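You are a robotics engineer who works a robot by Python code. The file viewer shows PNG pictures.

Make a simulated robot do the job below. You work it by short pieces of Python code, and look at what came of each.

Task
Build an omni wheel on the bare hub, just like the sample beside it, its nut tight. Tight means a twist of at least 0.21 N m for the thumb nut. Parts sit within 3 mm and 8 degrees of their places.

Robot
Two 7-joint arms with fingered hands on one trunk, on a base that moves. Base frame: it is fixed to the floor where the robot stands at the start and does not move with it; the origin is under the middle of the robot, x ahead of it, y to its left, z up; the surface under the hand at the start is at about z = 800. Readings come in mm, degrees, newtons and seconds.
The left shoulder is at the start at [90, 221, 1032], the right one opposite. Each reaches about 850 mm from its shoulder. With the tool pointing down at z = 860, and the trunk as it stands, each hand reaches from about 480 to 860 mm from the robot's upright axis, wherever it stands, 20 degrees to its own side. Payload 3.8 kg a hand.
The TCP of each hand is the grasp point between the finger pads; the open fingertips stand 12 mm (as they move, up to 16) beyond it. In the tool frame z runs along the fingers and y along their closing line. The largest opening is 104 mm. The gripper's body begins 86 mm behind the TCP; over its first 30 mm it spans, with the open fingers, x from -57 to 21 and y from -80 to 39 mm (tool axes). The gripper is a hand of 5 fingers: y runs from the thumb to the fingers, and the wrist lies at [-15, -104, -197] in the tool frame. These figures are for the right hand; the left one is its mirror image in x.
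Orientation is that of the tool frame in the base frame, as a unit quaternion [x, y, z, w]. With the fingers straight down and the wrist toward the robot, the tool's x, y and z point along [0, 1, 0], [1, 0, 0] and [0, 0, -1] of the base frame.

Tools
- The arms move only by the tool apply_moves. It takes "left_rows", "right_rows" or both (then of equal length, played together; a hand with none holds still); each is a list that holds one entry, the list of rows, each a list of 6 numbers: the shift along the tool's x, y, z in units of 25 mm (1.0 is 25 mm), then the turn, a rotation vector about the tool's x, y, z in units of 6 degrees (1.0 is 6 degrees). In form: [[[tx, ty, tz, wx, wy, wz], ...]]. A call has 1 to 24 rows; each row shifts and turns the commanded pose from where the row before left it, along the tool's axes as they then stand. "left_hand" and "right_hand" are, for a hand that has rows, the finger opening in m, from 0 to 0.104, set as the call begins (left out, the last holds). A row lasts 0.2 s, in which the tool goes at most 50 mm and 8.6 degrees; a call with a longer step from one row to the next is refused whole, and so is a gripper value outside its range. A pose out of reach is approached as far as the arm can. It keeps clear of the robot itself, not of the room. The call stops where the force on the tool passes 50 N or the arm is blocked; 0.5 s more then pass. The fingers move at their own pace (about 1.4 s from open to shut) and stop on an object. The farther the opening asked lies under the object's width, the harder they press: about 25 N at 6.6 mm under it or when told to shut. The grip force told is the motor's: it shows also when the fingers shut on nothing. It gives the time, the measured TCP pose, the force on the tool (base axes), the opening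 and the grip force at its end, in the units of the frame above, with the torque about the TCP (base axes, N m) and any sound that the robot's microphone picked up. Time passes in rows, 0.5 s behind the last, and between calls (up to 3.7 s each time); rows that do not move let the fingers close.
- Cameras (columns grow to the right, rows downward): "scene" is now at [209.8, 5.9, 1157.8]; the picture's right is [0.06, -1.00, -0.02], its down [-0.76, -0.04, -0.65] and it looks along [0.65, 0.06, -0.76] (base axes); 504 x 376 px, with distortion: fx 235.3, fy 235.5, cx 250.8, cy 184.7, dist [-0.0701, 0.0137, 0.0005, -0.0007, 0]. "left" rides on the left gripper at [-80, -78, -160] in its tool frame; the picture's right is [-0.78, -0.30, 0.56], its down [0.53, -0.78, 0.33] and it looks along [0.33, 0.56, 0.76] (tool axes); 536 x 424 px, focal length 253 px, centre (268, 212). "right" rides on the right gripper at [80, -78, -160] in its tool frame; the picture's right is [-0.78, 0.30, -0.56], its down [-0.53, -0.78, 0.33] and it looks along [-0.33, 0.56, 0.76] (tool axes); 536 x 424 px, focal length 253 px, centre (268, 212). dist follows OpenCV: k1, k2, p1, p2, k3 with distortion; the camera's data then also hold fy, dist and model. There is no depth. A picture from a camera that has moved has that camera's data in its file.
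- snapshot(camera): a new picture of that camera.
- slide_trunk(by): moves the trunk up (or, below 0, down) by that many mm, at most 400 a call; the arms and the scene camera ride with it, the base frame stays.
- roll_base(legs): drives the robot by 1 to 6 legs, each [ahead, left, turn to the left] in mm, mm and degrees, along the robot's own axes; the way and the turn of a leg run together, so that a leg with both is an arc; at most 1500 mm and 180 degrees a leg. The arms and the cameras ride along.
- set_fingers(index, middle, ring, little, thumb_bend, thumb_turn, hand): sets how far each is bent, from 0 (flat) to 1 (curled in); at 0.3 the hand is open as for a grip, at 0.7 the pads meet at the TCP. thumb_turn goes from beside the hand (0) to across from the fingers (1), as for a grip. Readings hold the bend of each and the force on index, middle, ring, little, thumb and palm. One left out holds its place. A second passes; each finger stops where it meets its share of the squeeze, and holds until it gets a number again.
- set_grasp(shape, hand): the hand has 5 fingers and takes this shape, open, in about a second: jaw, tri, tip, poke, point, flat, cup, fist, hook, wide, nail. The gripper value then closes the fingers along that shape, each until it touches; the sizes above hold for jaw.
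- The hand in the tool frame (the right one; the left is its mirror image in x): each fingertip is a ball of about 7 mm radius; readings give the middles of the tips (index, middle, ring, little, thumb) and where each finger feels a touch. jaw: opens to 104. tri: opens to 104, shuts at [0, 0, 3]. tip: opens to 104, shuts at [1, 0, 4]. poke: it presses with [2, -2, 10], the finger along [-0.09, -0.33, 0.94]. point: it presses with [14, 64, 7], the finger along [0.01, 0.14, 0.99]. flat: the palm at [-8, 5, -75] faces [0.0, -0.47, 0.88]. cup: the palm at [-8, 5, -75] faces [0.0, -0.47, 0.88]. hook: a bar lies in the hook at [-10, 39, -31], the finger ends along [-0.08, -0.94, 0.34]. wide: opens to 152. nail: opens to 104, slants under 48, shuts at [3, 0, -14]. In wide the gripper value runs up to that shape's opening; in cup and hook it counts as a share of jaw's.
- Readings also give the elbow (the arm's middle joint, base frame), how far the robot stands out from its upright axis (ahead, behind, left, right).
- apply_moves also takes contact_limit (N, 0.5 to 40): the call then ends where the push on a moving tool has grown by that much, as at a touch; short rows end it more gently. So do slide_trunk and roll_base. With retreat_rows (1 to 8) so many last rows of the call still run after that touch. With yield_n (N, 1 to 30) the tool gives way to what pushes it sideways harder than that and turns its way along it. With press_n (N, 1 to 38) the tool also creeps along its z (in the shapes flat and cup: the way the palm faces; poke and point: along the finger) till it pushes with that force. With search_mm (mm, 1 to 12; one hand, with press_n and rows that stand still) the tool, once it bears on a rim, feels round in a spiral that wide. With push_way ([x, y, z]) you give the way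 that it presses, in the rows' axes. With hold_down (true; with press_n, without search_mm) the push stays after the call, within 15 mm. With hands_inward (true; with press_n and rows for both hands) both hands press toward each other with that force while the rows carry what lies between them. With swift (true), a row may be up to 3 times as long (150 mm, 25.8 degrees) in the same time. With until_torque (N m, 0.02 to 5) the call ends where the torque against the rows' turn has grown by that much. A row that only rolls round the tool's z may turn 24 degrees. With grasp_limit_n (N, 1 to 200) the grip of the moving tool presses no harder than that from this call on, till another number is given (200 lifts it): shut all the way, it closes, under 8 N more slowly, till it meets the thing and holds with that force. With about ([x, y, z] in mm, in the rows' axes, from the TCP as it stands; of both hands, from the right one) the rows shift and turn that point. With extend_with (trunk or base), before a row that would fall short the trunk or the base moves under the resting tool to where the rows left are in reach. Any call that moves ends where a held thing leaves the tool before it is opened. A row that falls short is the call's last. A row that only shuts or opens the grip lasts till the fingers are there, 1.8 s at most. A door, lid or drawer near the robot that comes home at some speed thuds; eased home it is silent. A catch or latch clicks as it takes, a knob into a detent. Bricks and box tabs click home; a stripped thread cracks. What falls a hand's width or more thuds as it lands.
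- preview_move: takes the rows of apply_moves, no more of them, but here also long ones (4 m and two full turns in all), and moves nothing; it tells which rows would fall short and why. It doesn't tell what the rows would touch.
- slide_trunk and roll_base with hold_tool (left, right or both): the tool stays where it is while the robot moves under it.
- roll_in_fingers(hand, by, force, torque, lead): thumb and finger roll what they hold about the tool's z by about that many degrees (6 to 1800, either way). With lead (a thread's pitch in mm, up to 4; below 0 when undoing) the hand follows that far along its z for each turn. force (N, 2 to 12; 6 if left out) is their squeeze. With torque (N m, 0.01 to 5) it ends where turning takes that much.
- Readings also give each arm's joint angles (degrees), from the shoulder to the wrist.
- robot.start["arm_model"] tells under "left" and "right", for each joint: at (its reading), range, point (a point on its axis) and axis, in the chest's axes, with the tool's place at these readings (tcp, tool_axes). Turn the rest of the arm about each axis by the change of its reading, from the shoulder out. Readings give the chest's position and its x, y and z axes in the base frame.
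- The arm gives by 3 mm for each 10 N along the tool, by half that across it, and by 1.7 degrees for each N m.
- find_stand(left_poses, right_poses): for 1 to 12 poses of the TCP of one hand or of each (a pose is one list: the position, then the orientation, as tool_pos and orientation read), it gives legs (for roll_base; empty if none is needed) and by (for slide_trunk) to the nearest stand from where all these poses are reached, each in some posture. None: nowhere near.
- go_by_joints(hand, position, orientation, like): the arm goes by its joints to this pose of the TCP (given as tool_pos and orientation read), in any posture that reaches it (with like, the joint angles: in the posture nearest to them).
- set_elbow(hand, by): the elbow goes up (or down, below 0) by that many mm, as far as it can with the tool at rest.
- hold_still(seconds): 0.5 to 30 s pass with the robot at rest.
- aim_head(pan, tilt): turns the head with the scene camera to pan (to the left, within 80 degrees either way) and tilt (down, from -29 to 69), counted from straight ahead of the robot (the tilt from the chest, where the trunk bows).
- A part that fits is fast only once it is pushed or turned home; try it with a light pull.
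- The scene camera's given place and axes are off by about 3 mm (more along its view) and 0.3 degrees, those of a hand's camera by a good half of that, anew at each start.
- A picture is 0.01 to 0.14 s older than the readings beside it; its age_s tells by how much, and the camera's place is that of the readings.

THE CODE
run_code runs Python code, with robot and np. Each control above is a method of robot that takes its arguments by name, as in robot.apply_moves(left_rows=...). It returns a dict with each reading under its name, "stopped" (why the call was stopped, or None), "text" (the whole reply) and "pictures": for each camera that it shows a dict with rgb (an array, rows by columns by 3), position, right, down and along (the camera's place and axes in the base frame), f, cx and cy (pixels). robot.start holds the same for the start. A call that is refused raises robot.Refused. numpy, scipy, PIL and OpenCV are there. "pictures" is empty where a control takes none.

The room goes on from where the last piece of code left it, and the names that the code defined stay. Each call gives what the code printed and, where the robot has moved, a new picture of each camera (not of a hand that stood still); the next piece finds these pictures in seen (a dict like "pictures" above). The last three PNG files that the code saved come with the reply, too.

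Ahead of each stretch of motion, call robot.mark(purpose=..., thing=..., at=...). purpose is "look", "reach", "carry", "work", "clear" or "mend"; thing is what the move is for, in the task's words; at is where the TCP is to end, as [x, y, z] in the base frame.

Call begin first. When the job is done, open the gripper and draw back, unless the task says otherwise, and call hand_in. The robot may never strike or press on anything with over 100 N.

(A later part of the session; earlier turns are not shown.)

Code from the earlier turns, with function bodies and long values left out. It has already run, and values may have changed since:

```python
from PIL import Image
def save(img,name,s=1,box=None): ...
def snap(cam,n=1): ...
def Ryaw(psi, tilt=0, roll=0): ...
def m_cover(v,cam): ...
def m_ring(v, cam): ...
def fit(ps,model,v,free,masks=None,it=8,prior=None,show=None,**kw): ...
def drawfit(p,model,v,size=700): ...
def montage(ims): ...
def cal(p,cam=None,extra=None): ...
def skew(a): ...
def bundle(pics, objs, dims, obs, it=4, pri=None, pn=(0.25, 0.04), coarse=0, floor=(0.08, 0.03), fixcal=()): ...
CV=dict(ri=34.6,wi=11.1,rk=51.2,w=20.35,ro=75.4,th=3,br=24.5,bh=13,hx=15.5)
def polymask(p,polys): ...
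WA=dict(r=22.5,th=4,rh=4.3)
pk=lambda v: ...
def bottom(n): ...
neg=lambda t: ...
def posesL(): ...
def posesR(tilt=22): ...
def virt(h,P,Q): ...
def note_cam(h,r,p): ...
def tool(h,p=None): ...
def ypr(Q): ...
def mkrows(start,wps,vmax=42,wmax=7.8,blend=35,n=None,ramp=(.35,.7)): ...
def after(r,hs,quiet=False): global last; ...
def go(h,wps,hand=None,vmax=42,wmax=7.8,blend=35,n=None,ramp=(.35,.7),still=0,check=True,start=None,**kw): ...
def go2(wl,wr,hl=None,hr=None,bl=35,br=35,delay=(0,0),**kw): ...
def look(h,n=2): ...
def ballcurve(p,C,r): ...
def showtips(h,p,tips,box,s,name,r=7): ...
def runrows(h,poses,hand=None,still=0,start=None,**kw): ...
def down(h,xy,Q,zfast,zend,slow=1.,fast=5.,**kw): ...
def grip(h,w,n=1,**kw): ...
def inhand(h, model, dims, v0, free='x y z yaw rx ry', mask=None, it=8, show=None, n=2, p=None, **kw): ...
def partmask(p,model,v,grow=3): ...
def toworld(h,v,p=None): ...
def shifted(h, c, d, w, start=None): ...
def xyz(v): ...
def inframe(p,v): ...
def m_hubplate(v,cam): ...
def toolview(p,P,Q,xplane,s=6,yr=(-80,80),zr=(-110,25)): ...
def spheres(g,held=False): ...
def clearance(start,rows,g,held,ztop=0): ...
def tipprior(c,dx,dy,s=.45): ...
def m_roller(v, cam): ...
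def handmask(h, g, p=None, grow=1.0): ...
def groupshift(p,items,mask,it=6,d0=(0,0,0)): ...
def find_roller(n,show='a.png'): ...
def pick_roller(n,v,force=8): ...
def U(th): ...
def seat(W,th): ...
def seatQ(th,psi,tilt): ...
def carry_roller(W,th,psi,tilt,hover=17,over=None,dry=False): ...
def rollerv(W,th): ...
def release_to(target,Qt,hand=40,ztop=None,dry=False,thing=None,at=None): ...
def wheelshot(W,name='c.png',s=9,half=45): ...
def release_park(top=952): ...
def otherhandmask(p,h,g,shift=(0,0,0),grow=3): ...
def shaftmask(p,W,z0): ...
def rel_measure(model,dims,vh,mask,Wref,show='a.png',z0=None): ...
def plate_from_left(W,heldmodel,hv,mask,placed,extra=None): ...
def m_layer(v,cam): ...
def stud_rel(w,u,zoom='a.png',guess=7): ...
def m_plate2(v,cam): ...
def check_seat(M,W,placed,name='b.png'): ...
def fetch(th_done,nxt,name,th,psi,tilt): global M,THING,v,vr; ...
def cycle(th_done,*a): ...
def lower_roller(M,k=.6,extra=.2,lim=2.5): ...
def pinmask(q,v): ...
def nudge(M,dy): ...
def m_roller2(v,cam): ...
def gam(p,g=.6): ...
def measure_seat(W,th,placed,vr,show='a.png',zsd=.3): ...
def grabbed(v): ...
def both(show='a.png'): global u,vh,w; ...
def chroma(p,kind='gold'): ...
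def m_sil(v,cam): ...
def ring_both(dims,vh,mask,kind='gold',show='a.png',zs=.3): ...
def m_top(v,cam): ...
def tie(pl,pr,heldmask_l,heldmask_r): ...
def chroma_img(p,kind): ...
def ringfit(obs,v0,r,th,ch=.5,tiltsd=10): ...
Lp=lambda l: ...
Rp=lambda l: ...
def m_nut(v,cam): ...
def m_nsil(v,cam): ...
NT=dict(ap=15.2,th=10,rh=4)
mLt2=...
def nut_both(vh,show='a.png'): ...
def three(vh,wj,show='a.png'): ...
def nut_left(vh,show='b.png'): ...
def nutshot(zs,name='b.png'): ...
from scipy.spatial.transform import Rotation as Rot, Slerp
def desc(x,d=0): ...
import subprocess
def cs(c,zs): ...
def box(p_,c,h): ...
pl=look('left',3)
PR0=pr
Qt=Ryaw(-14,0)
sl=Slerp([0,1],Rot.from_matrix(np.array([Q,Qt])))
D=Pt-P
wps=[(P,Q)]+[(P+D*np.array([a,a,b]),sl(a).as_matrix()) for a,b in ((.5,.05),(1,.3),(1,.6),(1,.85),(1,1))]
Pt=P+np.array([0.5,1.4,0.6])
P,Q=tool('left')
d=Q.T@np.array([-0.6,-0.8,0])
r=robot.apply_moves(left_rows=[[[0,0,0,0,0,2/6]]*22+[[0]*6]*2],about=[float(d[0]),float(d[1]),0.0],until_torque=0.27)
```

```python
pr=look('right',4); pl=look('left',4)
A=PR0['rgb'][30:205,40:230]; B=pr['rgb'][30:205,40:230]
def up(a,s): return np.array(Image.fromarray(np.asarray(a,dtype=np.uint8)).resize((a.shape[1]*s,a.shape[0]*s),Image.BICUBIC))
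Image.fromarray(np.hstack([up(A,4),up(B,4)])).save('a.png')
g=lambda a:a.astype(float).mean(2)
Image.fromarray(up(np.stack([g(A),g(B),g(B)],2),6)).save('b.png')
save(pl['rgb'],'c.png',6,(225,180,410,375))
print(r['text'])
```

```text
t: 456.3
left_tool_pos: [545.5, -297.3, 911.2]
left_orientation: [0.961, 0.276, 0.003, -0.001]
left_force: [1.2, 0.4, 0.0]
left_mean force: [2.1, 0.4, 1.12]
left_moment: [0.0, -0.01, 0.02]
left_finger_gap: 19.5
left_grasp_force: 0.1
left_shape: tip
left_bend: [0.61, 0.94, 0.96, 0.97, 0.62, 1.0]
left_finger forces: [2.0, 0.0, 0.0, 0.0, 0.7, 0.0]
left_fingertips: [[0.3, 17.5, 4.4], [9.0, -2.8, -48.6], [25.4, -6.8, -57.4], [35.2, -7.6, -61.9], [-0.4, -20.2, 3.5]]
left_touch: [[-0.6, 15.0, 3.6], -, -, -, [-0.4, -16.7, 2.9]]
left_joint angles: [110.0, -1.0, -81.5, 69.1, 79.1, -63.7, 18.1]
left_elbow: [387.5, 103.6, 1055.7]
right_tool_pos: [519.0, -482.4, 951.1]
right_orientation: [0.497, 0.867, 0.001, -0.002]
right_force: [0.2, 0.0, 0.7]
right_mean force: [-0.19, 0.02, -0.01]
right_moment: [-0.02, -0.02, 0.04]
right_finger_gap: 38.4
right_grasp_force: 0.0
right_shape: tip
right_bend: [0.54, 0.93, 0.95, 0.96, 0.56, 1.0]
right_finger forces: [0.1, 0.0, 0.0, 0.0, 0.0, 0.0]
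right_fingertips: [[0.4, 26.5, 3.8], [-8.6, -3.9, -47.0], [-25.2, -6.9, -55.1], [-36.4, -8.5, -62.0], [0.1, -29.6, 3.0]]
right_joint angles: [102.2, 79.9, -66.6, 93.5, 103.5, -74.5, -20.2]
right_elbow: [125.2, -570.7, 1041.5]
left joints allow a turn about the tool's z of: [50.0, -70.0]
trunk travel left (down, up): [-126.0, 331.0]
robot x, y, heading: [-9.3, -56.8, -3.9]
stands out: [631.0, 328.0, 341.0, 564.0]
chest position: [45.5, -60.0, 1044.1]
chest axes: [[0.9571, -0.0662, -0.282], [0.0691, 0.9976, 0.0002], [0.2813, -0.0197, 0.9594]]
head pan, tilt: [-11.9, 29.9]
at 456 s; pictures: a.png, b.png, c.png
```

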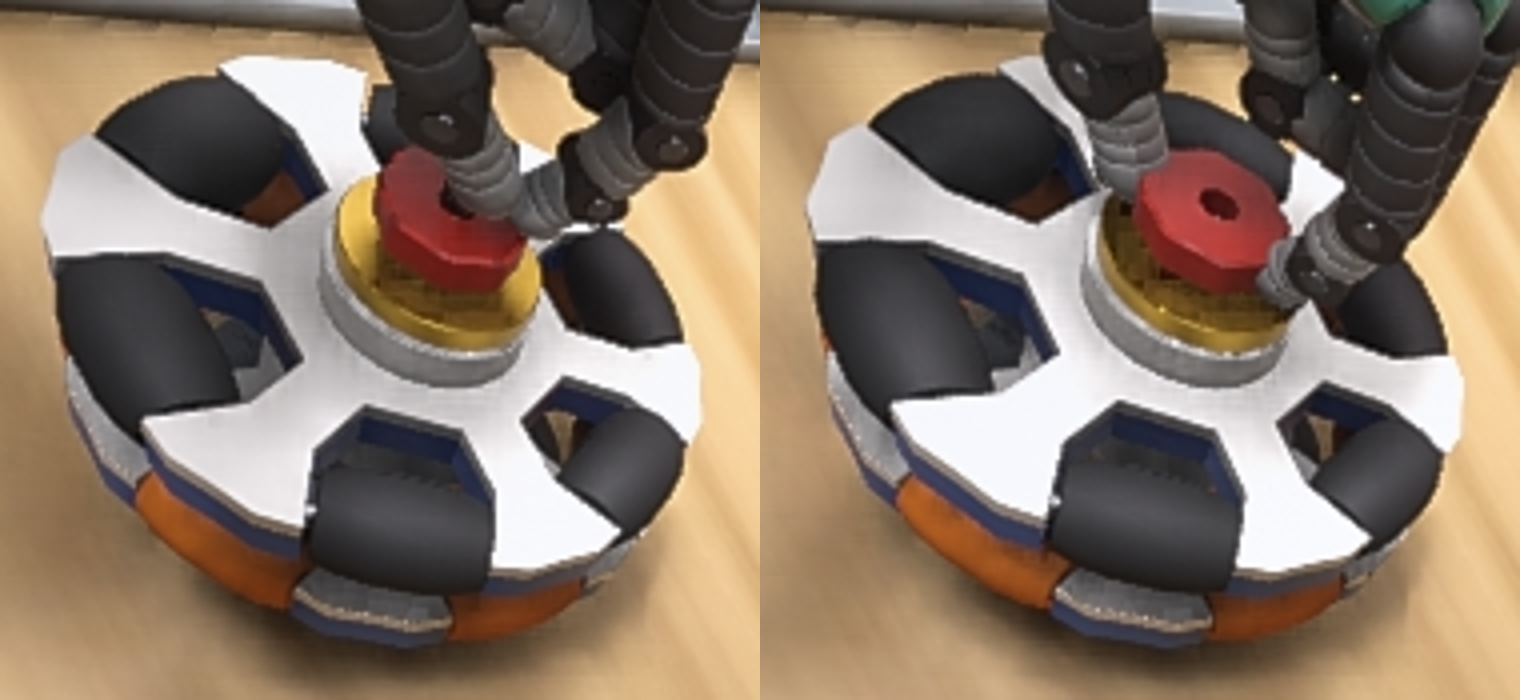

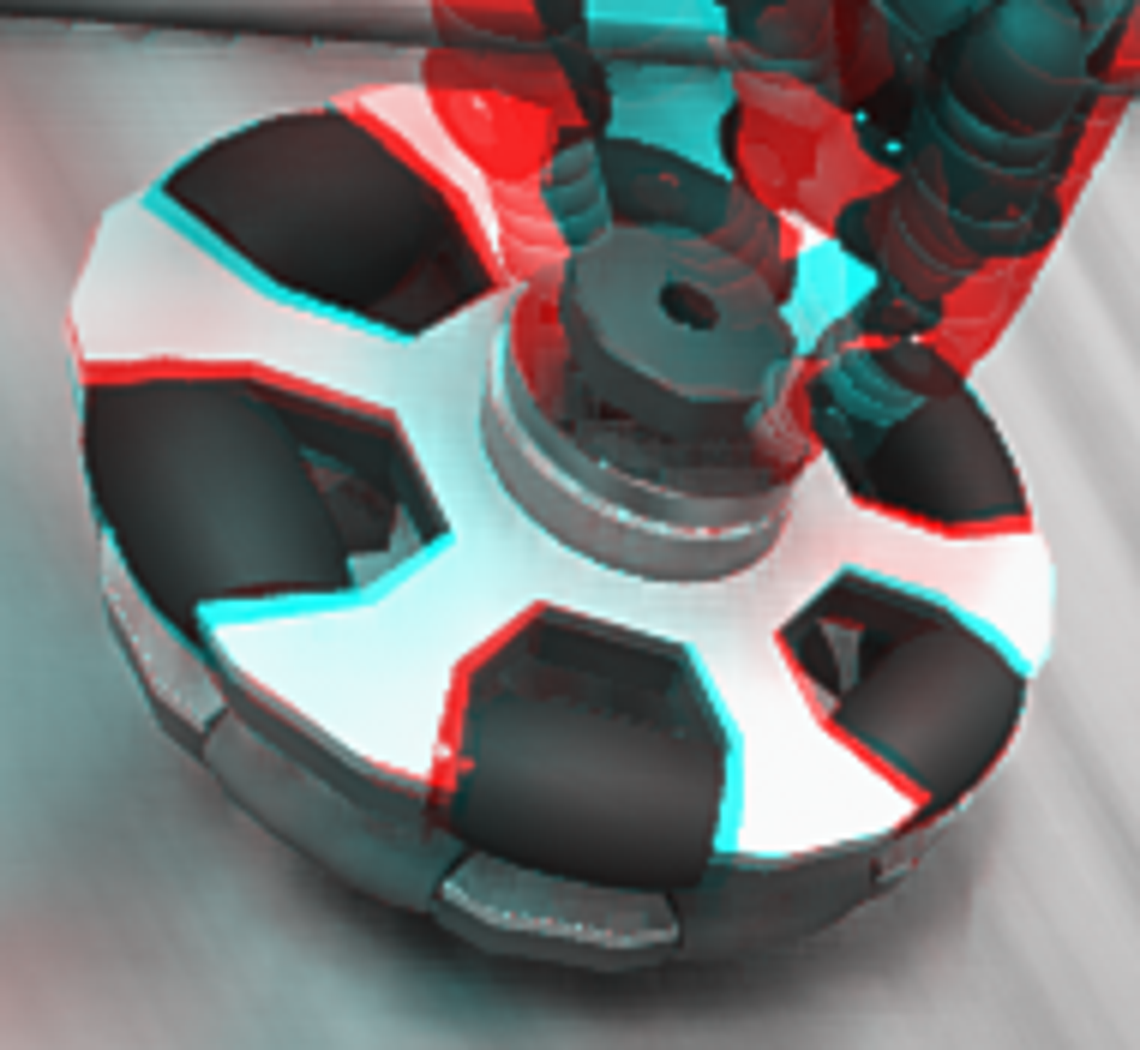

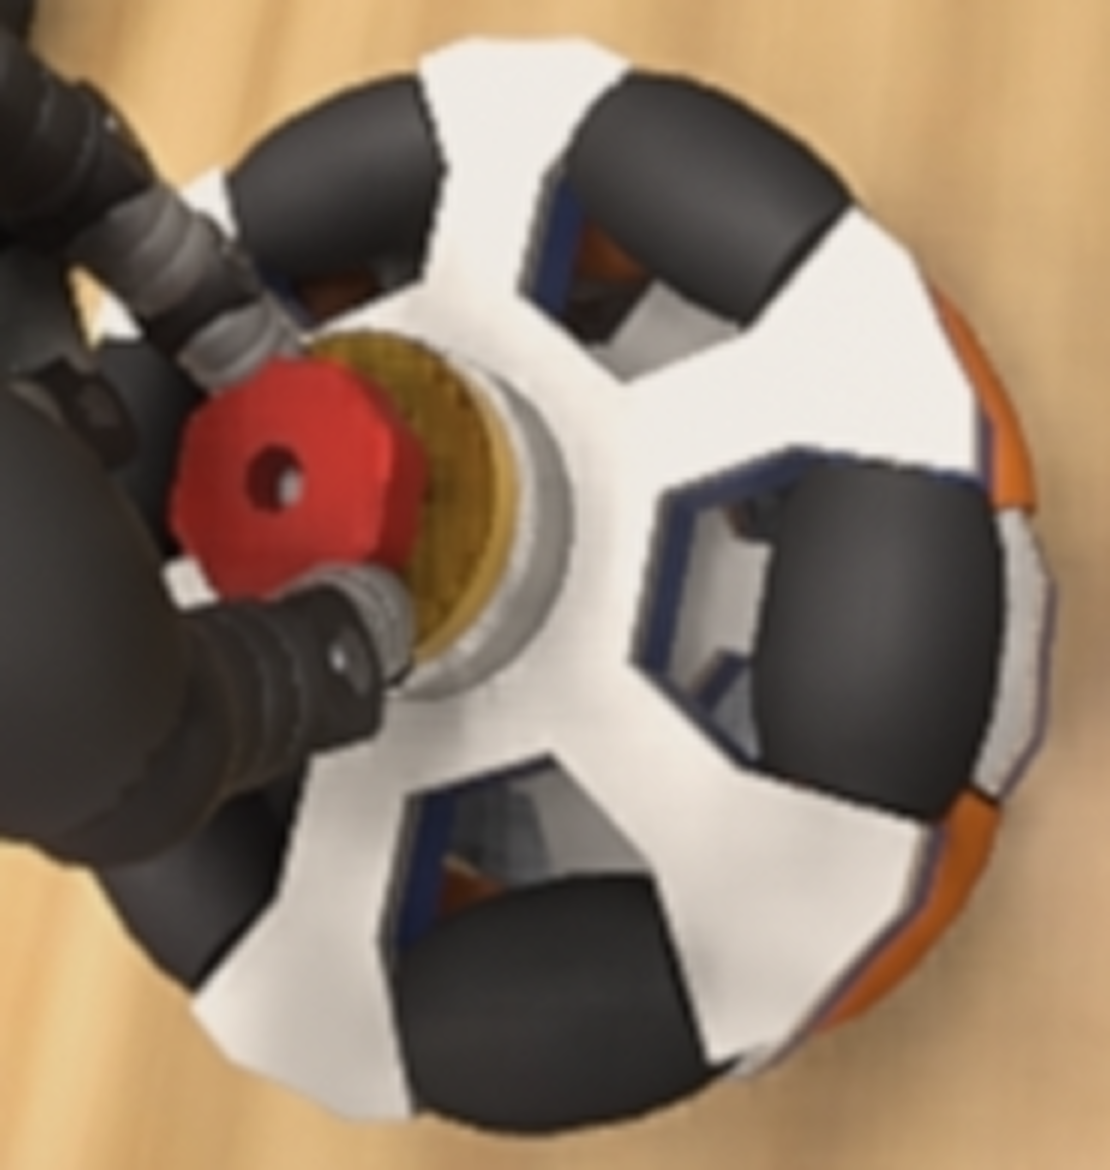

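```python
for i in range(3):
    s=robot.snapshot(camera='left'); print({k:v for k,v in s.items() if k.startswith('left_') and k not in('left_orientation','left_joint angles','left_elbow')} , s.get('t'))
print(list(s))
print(subprocess.run("grep -h -A14 'def m_hub(' lib*.py | tail -15; grep -h -A12 'def m_plate(' lib*.py | tail -13; grep -h -A8 'def star' lib*.py | tail -9",shell=True,capture_output=True,text=True).stdout)
for k,v in list(globals().items()):
    if isinstance(v,dict) and 'yaw' in v and 'x' in v and abs(v['x']-545)<6 and abs(v['y']+297)<6: print(k,{a:round(float(b),1) for a,b in v.items() if not a.startswith('_') and np.isscalar(b)})
```

```text
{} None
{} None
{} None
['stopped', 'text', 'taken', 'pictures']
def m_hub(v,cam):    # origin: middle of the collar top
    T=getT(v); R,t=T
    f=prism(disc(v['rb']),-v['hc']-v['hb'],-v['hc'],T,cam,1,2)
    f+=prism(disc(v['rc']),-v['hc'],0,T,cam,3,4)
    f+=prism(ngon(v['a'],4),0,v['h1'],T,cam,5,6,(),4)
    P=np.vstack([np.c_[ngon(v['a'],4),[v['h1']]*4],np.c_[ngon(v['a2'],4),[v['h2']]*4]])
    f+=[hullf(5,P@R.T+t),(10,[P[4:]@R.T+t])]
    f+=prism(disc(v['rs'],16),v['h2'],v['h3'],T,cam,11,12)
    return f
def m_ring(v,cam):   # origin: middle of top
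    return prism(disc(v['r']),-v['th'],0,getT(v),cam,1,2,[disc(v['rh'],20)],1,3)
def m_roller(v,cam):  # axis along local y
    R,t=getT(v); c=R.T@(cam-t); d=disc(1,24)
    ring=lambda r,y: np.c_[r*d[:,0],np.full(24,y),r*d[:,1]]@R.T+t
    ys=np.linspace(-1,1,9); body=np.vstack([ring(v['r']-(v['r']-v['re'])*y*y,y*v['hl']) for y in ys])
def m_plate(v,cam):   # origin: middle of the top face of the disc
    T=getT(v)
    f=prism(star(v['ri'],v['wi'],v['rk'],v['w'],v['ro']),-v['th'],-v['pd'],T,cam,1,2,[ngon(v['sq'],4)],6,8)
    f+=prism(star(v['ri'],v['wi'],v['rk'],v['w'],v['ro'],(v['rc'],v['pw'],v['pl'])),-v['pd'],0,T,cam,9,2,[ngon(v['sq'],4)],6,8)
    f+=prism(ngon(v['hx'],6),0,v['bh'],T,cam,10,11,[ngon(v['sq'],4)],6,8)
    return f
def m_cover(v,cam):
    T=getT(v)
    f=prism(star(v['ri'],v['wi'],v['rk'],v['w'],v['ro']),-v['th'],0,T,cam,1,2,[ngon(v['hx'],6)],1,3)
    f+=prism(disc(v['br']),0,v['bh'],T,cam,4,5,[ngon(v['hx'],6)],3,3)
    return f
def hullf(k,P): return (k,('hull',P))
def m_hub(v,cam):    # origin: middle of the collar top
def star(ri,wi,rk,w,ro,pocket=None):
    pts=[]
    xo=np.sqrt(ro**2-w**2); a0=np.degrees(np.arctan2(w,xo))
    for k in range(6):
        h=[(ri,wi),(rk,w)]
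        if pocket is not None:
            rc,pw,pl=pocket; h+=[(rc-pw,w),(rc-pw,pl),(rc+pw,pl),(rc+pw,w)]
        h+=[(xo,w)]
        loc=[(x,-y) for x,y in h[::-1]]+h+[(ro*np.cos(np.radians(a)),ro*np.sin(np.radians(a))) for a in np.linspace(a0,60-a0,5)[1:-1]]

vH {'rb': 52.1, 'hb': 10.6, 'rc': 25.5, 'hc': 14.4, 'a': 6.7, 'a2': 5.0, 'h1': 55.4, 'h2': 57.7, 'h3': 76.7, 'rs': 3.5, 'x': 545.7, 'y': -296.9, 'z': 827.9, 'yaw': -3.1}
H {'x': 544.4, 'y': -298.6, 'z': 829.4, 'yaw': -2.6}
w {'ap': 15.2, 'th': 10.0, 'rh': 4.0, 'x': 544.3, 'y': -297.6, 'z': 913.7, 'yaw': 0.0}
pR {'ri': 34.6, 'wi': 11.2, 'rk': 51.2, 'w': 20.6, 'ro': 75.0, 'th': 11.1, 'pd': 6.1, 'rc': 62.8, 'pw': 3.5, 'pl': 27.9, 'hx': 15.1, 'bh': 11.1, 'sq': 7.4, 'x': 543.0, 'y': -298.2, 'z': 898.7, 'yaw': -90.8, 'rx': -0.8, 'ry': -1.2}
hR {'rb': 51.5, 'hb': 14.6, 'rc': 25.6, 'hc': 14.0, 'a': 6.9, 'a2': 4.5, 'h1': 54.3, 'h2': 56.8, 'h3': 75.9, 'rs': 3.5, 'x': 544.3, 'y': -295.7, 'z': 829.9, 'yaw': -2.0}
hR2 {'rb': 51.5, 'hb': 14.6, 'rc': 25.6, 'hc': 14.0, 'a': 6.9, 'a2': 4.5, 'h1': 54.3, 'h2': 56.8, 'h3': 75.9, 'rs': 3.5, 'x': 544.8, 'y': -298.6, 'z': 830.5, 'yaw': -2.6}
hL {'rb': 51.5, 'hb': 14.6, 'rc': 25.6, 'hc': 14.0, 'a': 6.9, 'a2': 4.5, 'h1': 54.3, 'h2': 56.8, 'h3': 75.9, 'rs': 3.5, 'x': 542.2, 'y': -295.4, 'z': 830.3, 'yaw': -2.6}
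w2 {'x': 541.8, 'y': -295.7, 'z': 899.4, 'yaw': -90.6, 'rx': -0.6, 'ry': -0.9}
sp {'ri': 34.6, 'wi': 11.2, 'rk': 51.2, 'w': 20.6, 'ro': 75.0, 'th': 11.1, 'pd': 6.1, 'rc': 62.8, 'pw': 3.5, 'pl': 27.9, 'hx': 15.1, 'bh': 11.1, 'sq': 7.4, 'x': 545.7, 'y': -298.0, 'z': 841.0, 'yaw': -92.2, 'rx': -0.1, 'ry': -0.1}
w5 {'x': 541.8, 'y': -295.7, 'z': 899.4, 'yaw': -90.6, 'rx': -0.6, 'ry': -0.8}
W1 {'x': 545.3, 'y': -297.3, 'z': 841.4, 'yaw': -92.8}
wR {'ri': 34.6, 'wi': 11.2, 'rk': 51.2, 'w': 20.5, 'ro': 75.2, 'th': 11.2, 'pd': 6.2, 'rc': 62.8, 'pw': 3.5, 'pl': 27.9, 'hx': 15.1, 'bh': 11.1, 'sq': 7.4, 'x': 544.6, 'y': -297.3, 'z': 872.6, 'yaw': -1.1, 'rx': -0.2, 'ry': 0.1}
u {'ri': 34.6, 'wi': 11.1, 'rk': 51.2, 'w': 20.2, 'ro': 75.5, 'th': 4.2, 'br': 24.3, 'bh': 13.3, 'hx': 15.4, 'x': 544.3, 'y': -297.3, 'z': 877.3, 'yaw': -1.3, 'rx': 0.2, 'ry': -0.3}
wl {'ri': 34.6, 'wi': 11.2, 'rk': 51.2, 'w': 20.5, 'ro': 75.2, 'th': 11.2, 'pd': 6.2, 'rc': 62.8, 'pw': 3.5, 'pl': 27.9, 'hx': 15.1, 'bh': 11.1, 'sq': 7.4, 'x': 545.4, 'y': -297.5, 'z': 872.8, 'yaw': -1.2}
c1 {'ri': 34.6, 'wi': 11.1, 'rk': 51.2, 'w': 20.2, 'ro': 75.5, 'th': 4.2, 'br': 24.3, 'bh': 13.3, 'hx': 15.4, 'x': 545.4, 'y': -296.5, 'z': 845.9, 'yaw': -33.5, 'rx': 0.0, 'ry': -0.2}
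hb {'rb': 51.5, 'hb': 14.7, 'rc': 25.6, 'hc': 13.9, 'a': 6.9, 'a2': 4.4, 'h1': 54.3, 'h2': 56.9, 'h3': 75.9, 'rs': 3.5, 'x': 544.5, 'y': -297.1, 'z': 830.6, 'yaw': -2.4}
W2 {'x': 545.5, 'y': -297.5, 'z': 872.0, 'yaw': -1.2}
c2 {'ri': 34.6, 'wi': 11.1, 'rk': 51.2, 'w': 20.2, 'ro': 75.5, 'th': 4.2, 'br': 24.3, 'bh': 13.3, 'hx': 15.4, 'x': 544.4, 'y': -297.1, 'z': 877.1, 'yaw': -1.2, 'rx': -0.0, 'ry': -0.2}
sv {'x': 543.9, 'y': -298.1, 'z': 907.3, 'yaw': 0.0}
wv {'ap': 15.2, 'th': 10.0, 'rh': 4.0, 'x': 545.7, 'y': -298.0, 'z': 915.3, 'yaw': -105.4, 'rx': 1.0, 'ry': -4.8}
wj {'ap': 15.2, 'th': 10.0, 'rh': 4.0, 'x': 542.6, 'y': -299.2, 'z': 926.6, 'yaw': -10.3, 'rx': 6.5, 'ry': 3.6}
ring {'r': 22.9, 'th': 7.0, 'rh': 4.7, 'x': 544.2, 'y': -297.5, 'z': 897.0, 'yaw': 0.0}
at 456 s; pictures: none, as the robot has not moved
```

```python
def L(r):
    print('t',r.get('t'),'stopped',r['stopped'])
    for k in r:
        if (k.startswith('left_') and k not in('left_joint angles','left_elbow','left_shape')) or 'sound' in k or 'heard' in k: print('  ',k,np.round(r[k],3).tolist() if not isinstance(r[k],(list,str)) else r[k])
r=robot.hold_still(seconds=0.5); L(r)
pr=look('right',4); pl=look('left',4)
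Image.fromarray(np.hstack([up(pl['rgb'][215:305,235:315],9),up(pr['rgb'][35:125,112:200],9)])).save('b.png')
```

```text
t 456.8 stopped None
   left_tool_pos [545.4, -295.4, 910.0]
   left_orientation [0.961, 0.276, 0.002, -0.001]
   left_force [2.0, -1.2, 0.7]
   left_mean force [2.25, -0.37, 0.73]
   left_moment [-0.01, 0.02, 0.02]
   left_finger_gap 19.5
   left_grasp_force 0.4
   left_bend [0.61, 0.94, 0.96, 0.97, 0.62, 1.0]
   left_finger forces [2.2, 0.0, 0.0, 0.1, 0.6, 0.1]
   left_fingertips [[0.3, 17.5, 4.4], [8.8, -3.5, -47.8], [25.4, -6.8, -57.4], [37.3, -7.7, -62.5], [-0.4, -20.2, 3.5]]
   left_touch [[-0.8, 15.5, 5.2], None, None, None, [-1.0, -15.8, 3.4]]
at 457 s; pictures: scene, b.png
```

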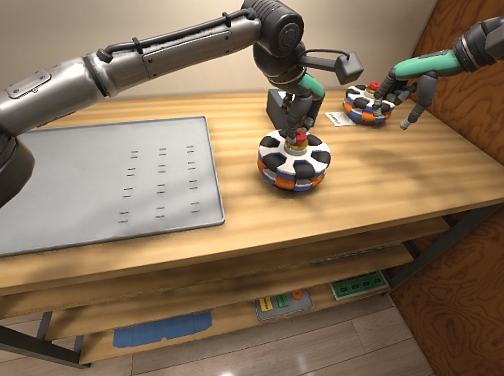

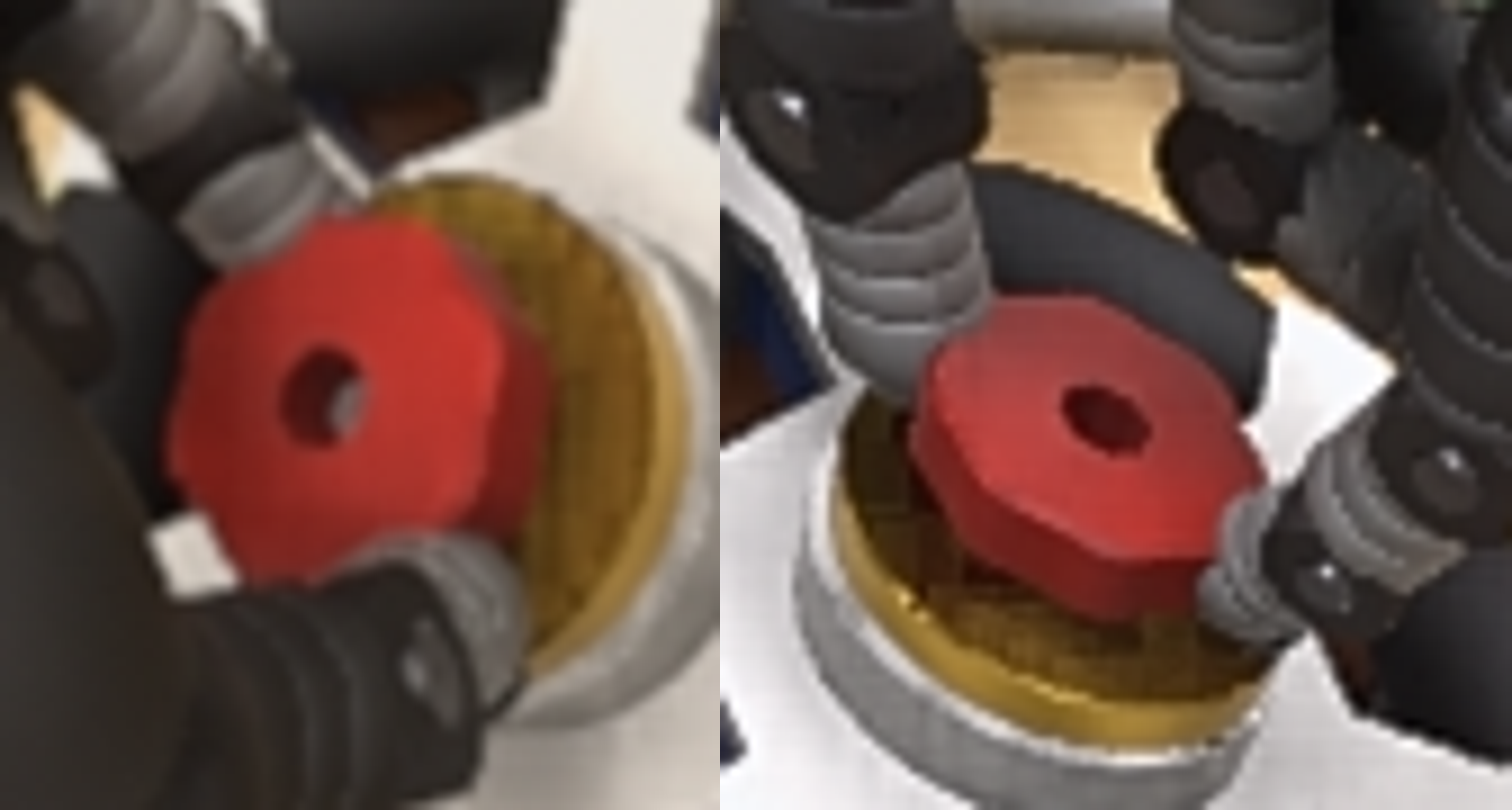

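```python
robot.mark(purpose="work",thing="thumb nut: squeeze it for the last twist",at=[544,-297,910])
r=robot.apply_moves(left_rows=[[[0]*6]*4],left_hand=0.0,grasp_limit_n=16); L(r)
pr=look('right',4); pl=look('left',4)
def two(name='b.png'):
    pr=look('right',4); pl=look('left',4)
    Image.fromarray(np.hstack([up(pl['rgb'][215:305,235:315],9),up(pr['rgb'][35:125,112:200],9)])).save(name); return pl,pr
two();
```

```text
t 458.1 stopped None
   left_tool_pos [544.9, -295.7, 909.9]
   left_orientation [0.961, 0.278, 0.004, 0.0]
   left_force [2.0, -1.2, 1.0]
   left_mean force [2.01, -0.03, 1.52]
   left_moment [-0.05, 0.03, 0.0]
   left_finger_gap 16.2
   left_grasp_force 14.6
   left_bend [0.62, 1.0, 1.0, 1.0, 0.63, 1.0]
   left_finger forces [12.5, 0.0, 0.1, 0.0, 11.4, 0.0]
   left_fingertips [[0.1, 15.5, 3.6], [9.8, -3.4, -57.8], [24.7, -4.6, -65.6], [35.9, -5.5, -68.9], [-1.2, -17.4, 3.4]]
   left_touch [[-0.2, 14.6, 4.0], None, None, None, [-1.2, -15.3, 3.2]]
at 458 s; pictures: scene, left, b.png
```

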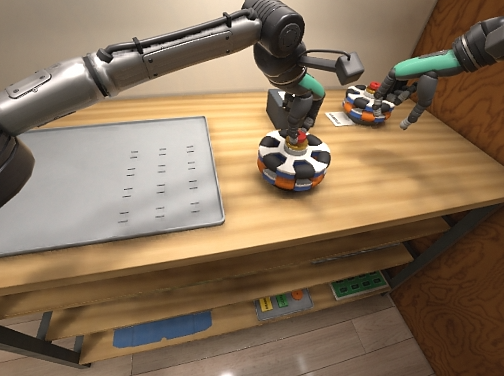

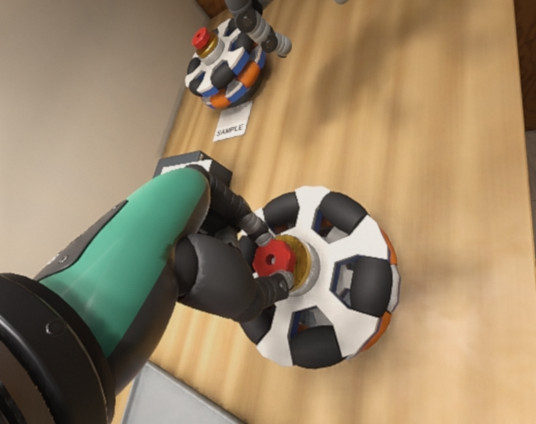

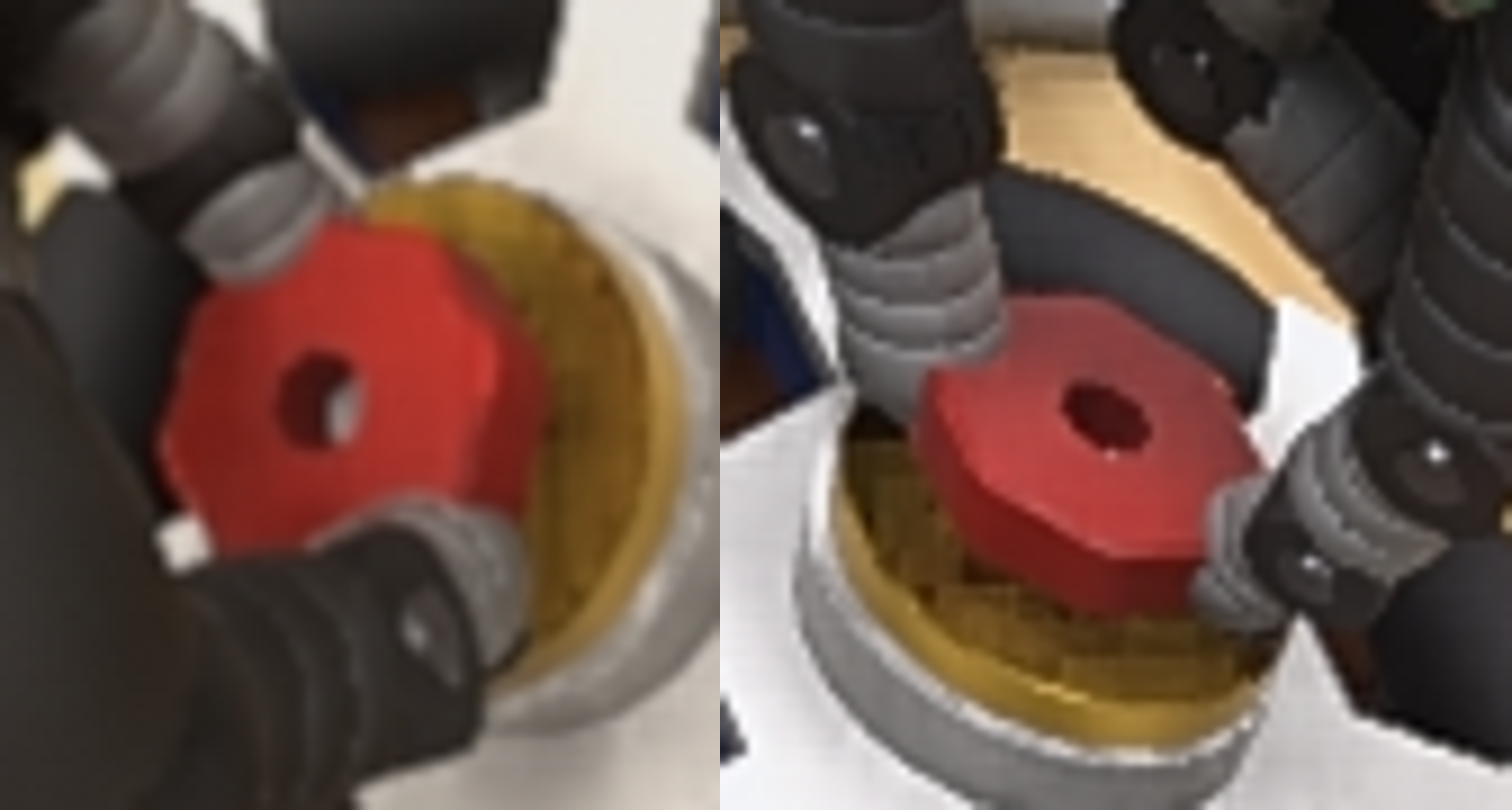

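```python
P,Q=tool('left')
d=Q.T@np.array([-0.8,-0.6,0])
robot.mark(purpose="work",thing="thumb nut: twist it tight",at=[544,-297,910])
r=robot.apply_moves(left_rows=[[[0,0,0,0,0,2/6]]*12],about=[float(d[0]),float(d[1]),0.0],until_torque=0.27); L(r)
print(ypr(tool('left')[1]))
two();
```

```text
t 463.1 stopped None
   left_tool_pos [545.8, -298.4, 911.1]
   left_orientation [0.997, 0.074, 0.002, 0.0]
   left_force [2.7, -1.7, -0.4]
   left_moment [-0.05, 0.09, 0.08]
   left_finger_gap 14.0
   left_grasp_force 16.4
   left_bend [0.62, 1.0, 1.0, 1.0, 0.64, 0.99]
   left_finger forces [17.2, 0.0, 0.1, 0.0, 15.3, 0.0]
   left_fingertips [[0.3, 14.8, 5.4], [8.4, -2.7, -58.9], [25.6, -3.7, -65.7], [37.4, -4.6, -69.8], [-7.2, -16.9, 3.6]]
   left_touch [[0.4, 14.7, 5.6], None, None, None, [-5.1, -14.7, 1.8]]
[-8.167e+01 -7.000e-02  2.000e-02]
at 464 s; pictures: scene, left, b.png
```

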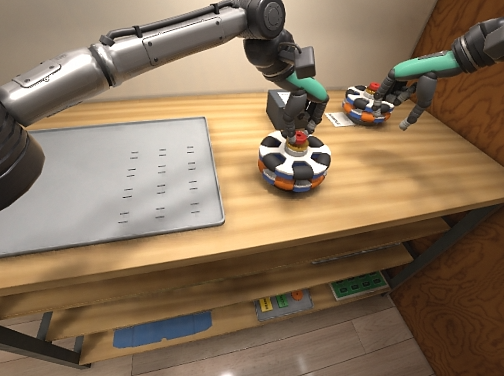

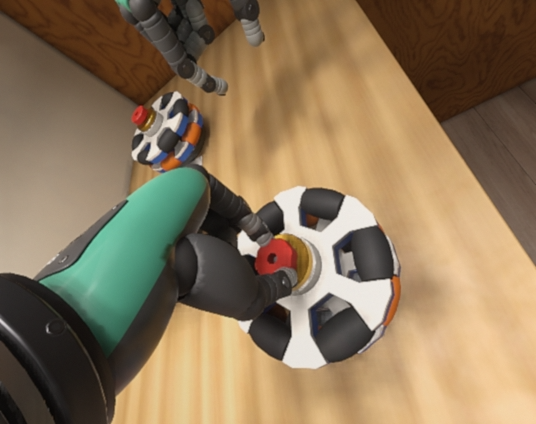

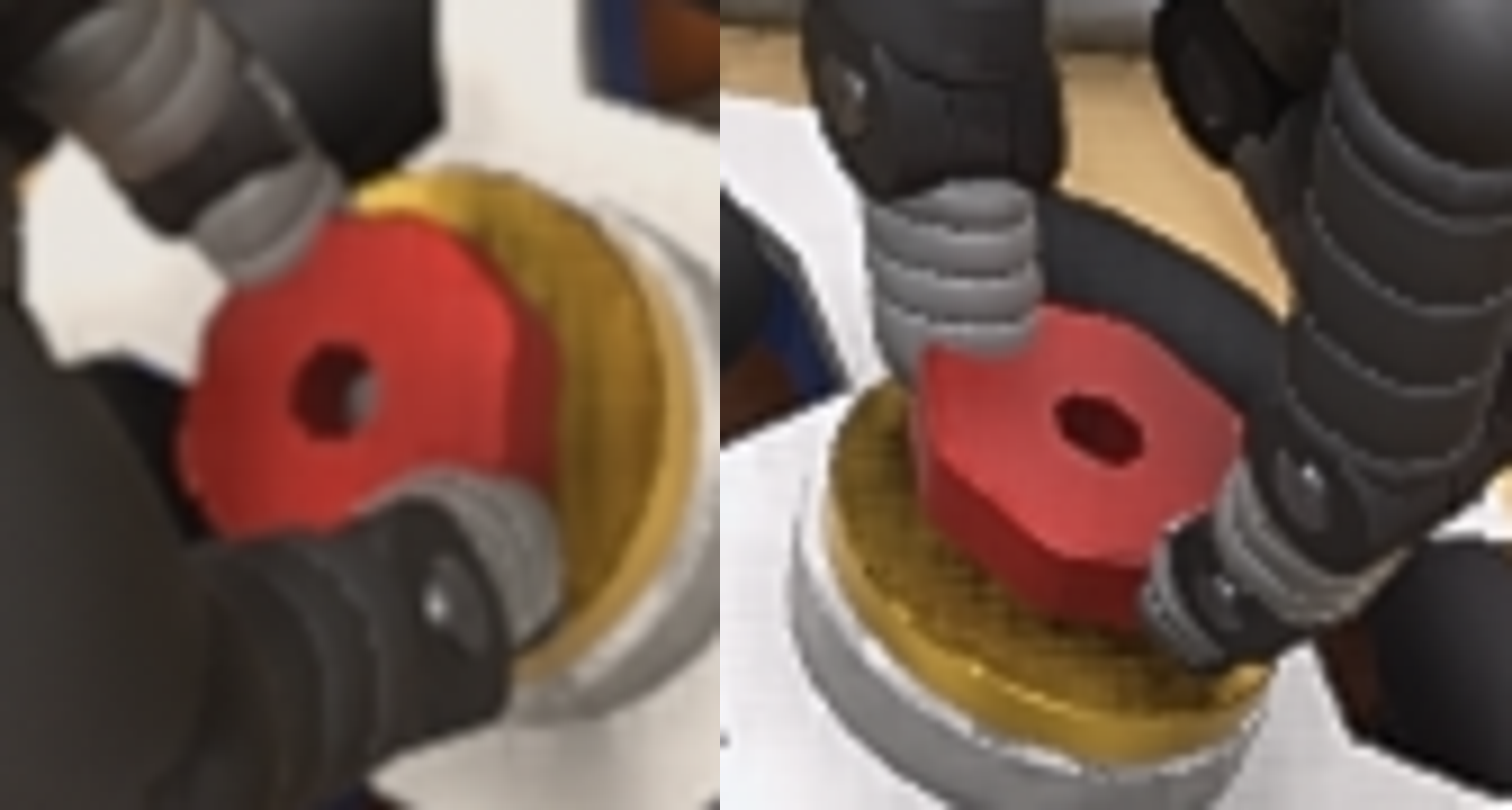

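```python
for i in range(2):
    r=robot.hold_still(seconds=0.5); print(r['left_moment'],r['left_mean force'],r['left_finger forces'],r['left_fingertips'][0],r['left_fingertips'][4])
ql,qr=nutshot([913.7,913])
pr=look('right',4); B=pr['rgb'][30:205,40:230]
Image.fromarray(up(np.stack([g(A),g(B),g(B)],2),6)).save('c.png')
Image.fromarray(up(B,6)).save('a.png')
```

```text
[0.08, -0.25, 0.24] [2.17, 0.21, 2.19] [0.1, 0.1, 0.0, 0.0, 0.1, 0.1] [0.3, 14.8, 5.4] [-4.4, -17.0, 3.6]
[-0.06, 0.14, 0.04] [2.37, 0.18, 1.75] [16.6, 0.0, 0.0, 0.0, 16.8, 0.0] [0.3, 14.8, 5.4] [-4.4, -17.0, 3.6]
  cover L x=542.85(0.05) y=-297.01(0.05) z=876.20(0.13) yaw=-9.66(0.07) err [17.9] last 0.54 
  cover R x=543.37(0.12) y=-298.16(0.17) z=877.19(0.25) yaw=-7.31(0.10) err [18.8] last 0.71
TCP tied [ 547.   -296.69  910.96] [-81.6  -0.2   0.2]
at 465 s; pictures: scene, b.png, c.png, a.png
```

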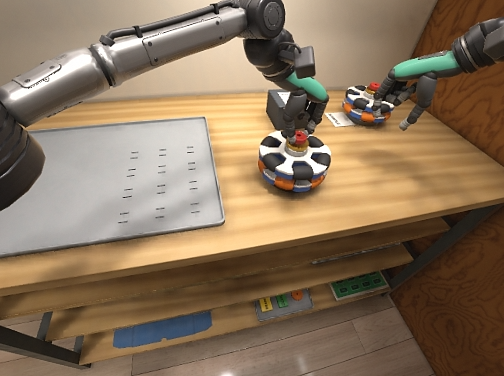

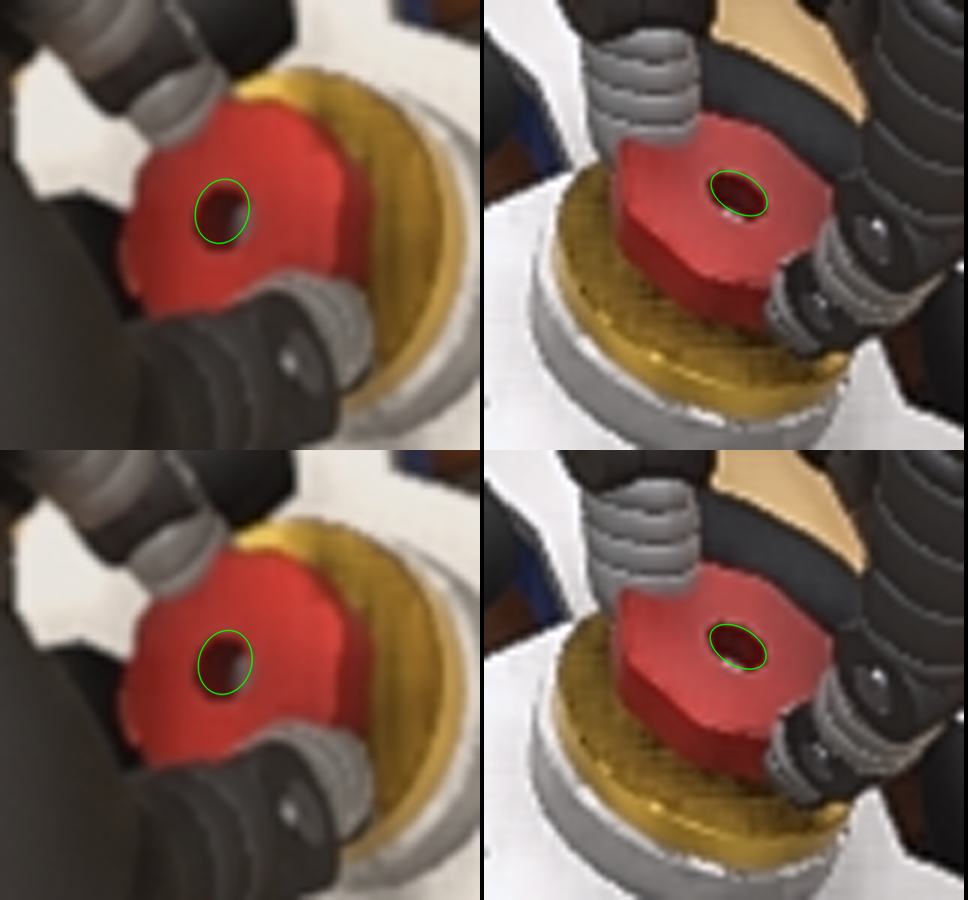

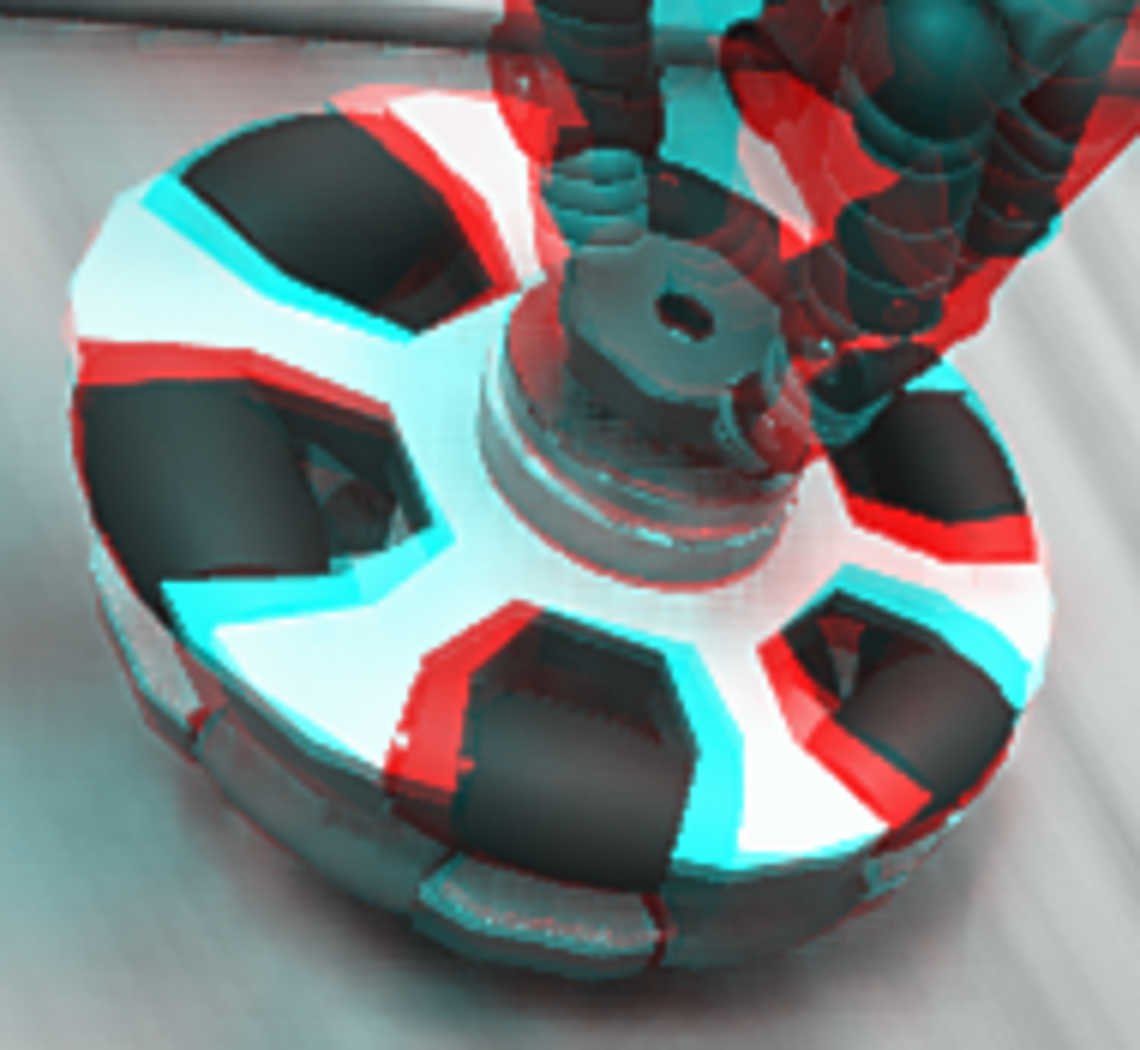

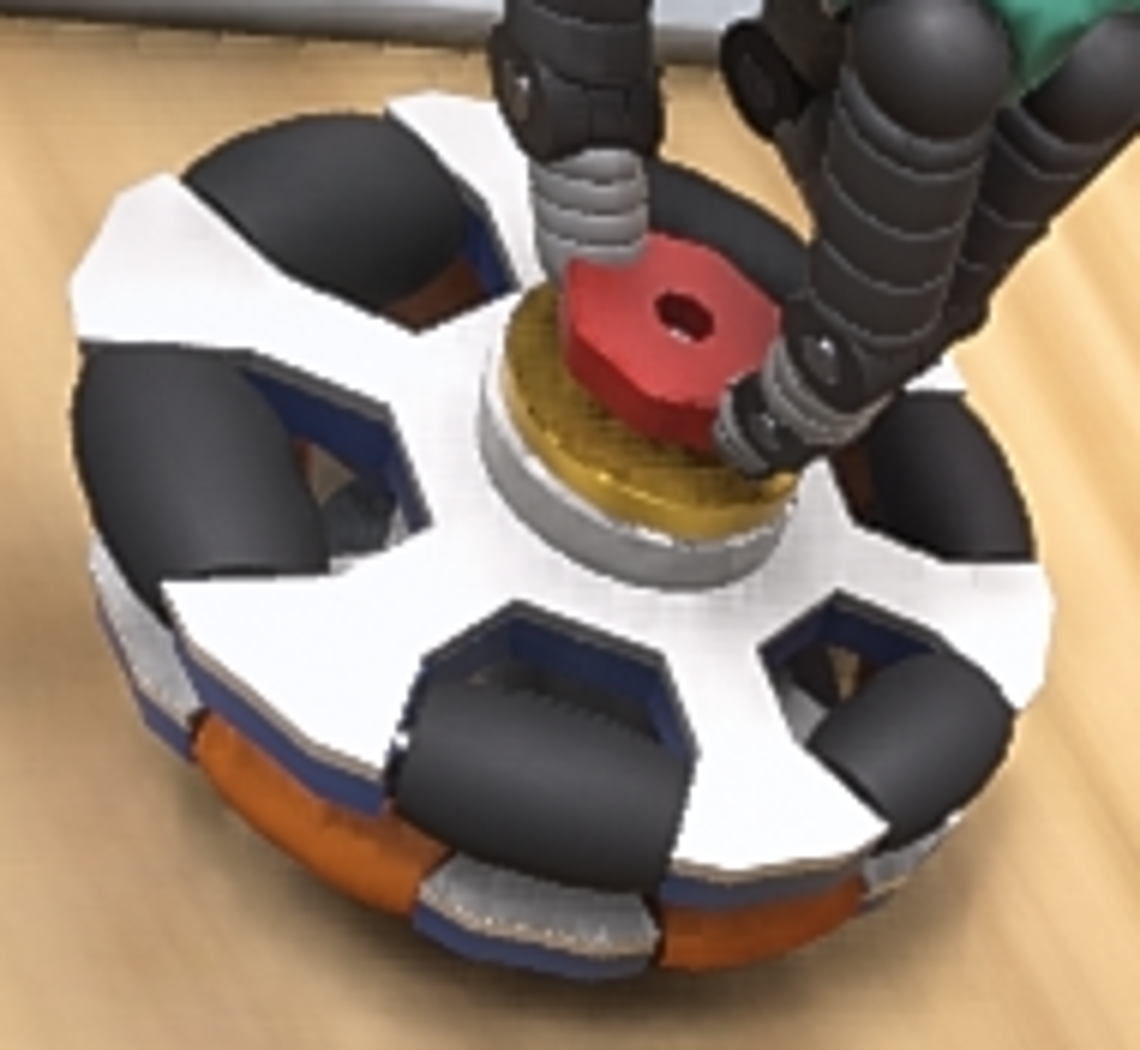

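```python
robot.mark(purpose="clear",thing="thumb nut: let go, the wheel turns along",at=[545,-297,911])
r=robot.apply_moves(left_rows=[[[0]*6]*2],left_hand=0.046); L(r)
pr=look('right',4); pl=look('left',4); B=pr['rgb'][30:205,40:230]
Image.fromarray(up(B,6)).save('a.png')
w=dict(NT,x=543,y=-298.5,z=913.5,yaw=0); ring=dict(WA,x=543,y=-298.5,z=897,yaw=0)
mr=otherhandmask(pr,'left',46)*partmask(pr,m_nut,w,6)*partmask(pr,m_ring,ring,3)
ml=mLt2*partmask(pl,m_nut,w,6)*partmask(pl,m_ring,ring,3)
cR=fit([pr],m_cover,dict(CV,x=543,y=-298,z=877,yaw=-11),'x y z yaw',[mr],it=14); print('R',cR['_txt'])
cL=fit([pl],m_cover,dict(CV,x=543,y=-298,z=877,yaw=-11),'x y z yaw',[ml],it=14); print('L',cL['_txt'])
save(pl['rgb'],'c.png',6,(225,180,410,375))
ps=snap('scene',6); save(ps['rgb'],'b.png',10,(245,110,345,205))
```

```text
t 466.9 stopped None
   left_tool_pos [543.9, -296.6, 909.7]
   left_orientation [0.998, 0.07, 0.001, -0.001]
   left_force [0.6, -0.3, 0.1]
   left_mean force [1.07, 0.12, 1.12]
   left_moment [0.0, 0.02, -0.02]
   left_finger_gap 45.7
   left_grasp_force 0.0
   left_bend [0.52, 0.93, 0.95, 0.96, 0.53, 1.0]
   left_finger forces [0.1, 0.0, 0.0, 0.1, 0.0, 0.1]
   left_fingertips [[-0.3, 29.9, 4.4], [9.2, -2.3, -47.2], [24.9, -6.9, -55.9], [36.4, -8.3, -62.4], [-0.9, -31.1, 3.4]]
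R x=543.35(0.05) y=-298.02(0.07) z=876.59(0.09) yaw=-10.57(0.03) err [14.6] last 0.03
L x=543.03(0.02) y=-296.42(0.03) z=876.87(0.06) yaw=-10.40(0.02) err [10.9] last 0.04
at 467 s; pictures: scene, left, a.png, c.png, b.png
```

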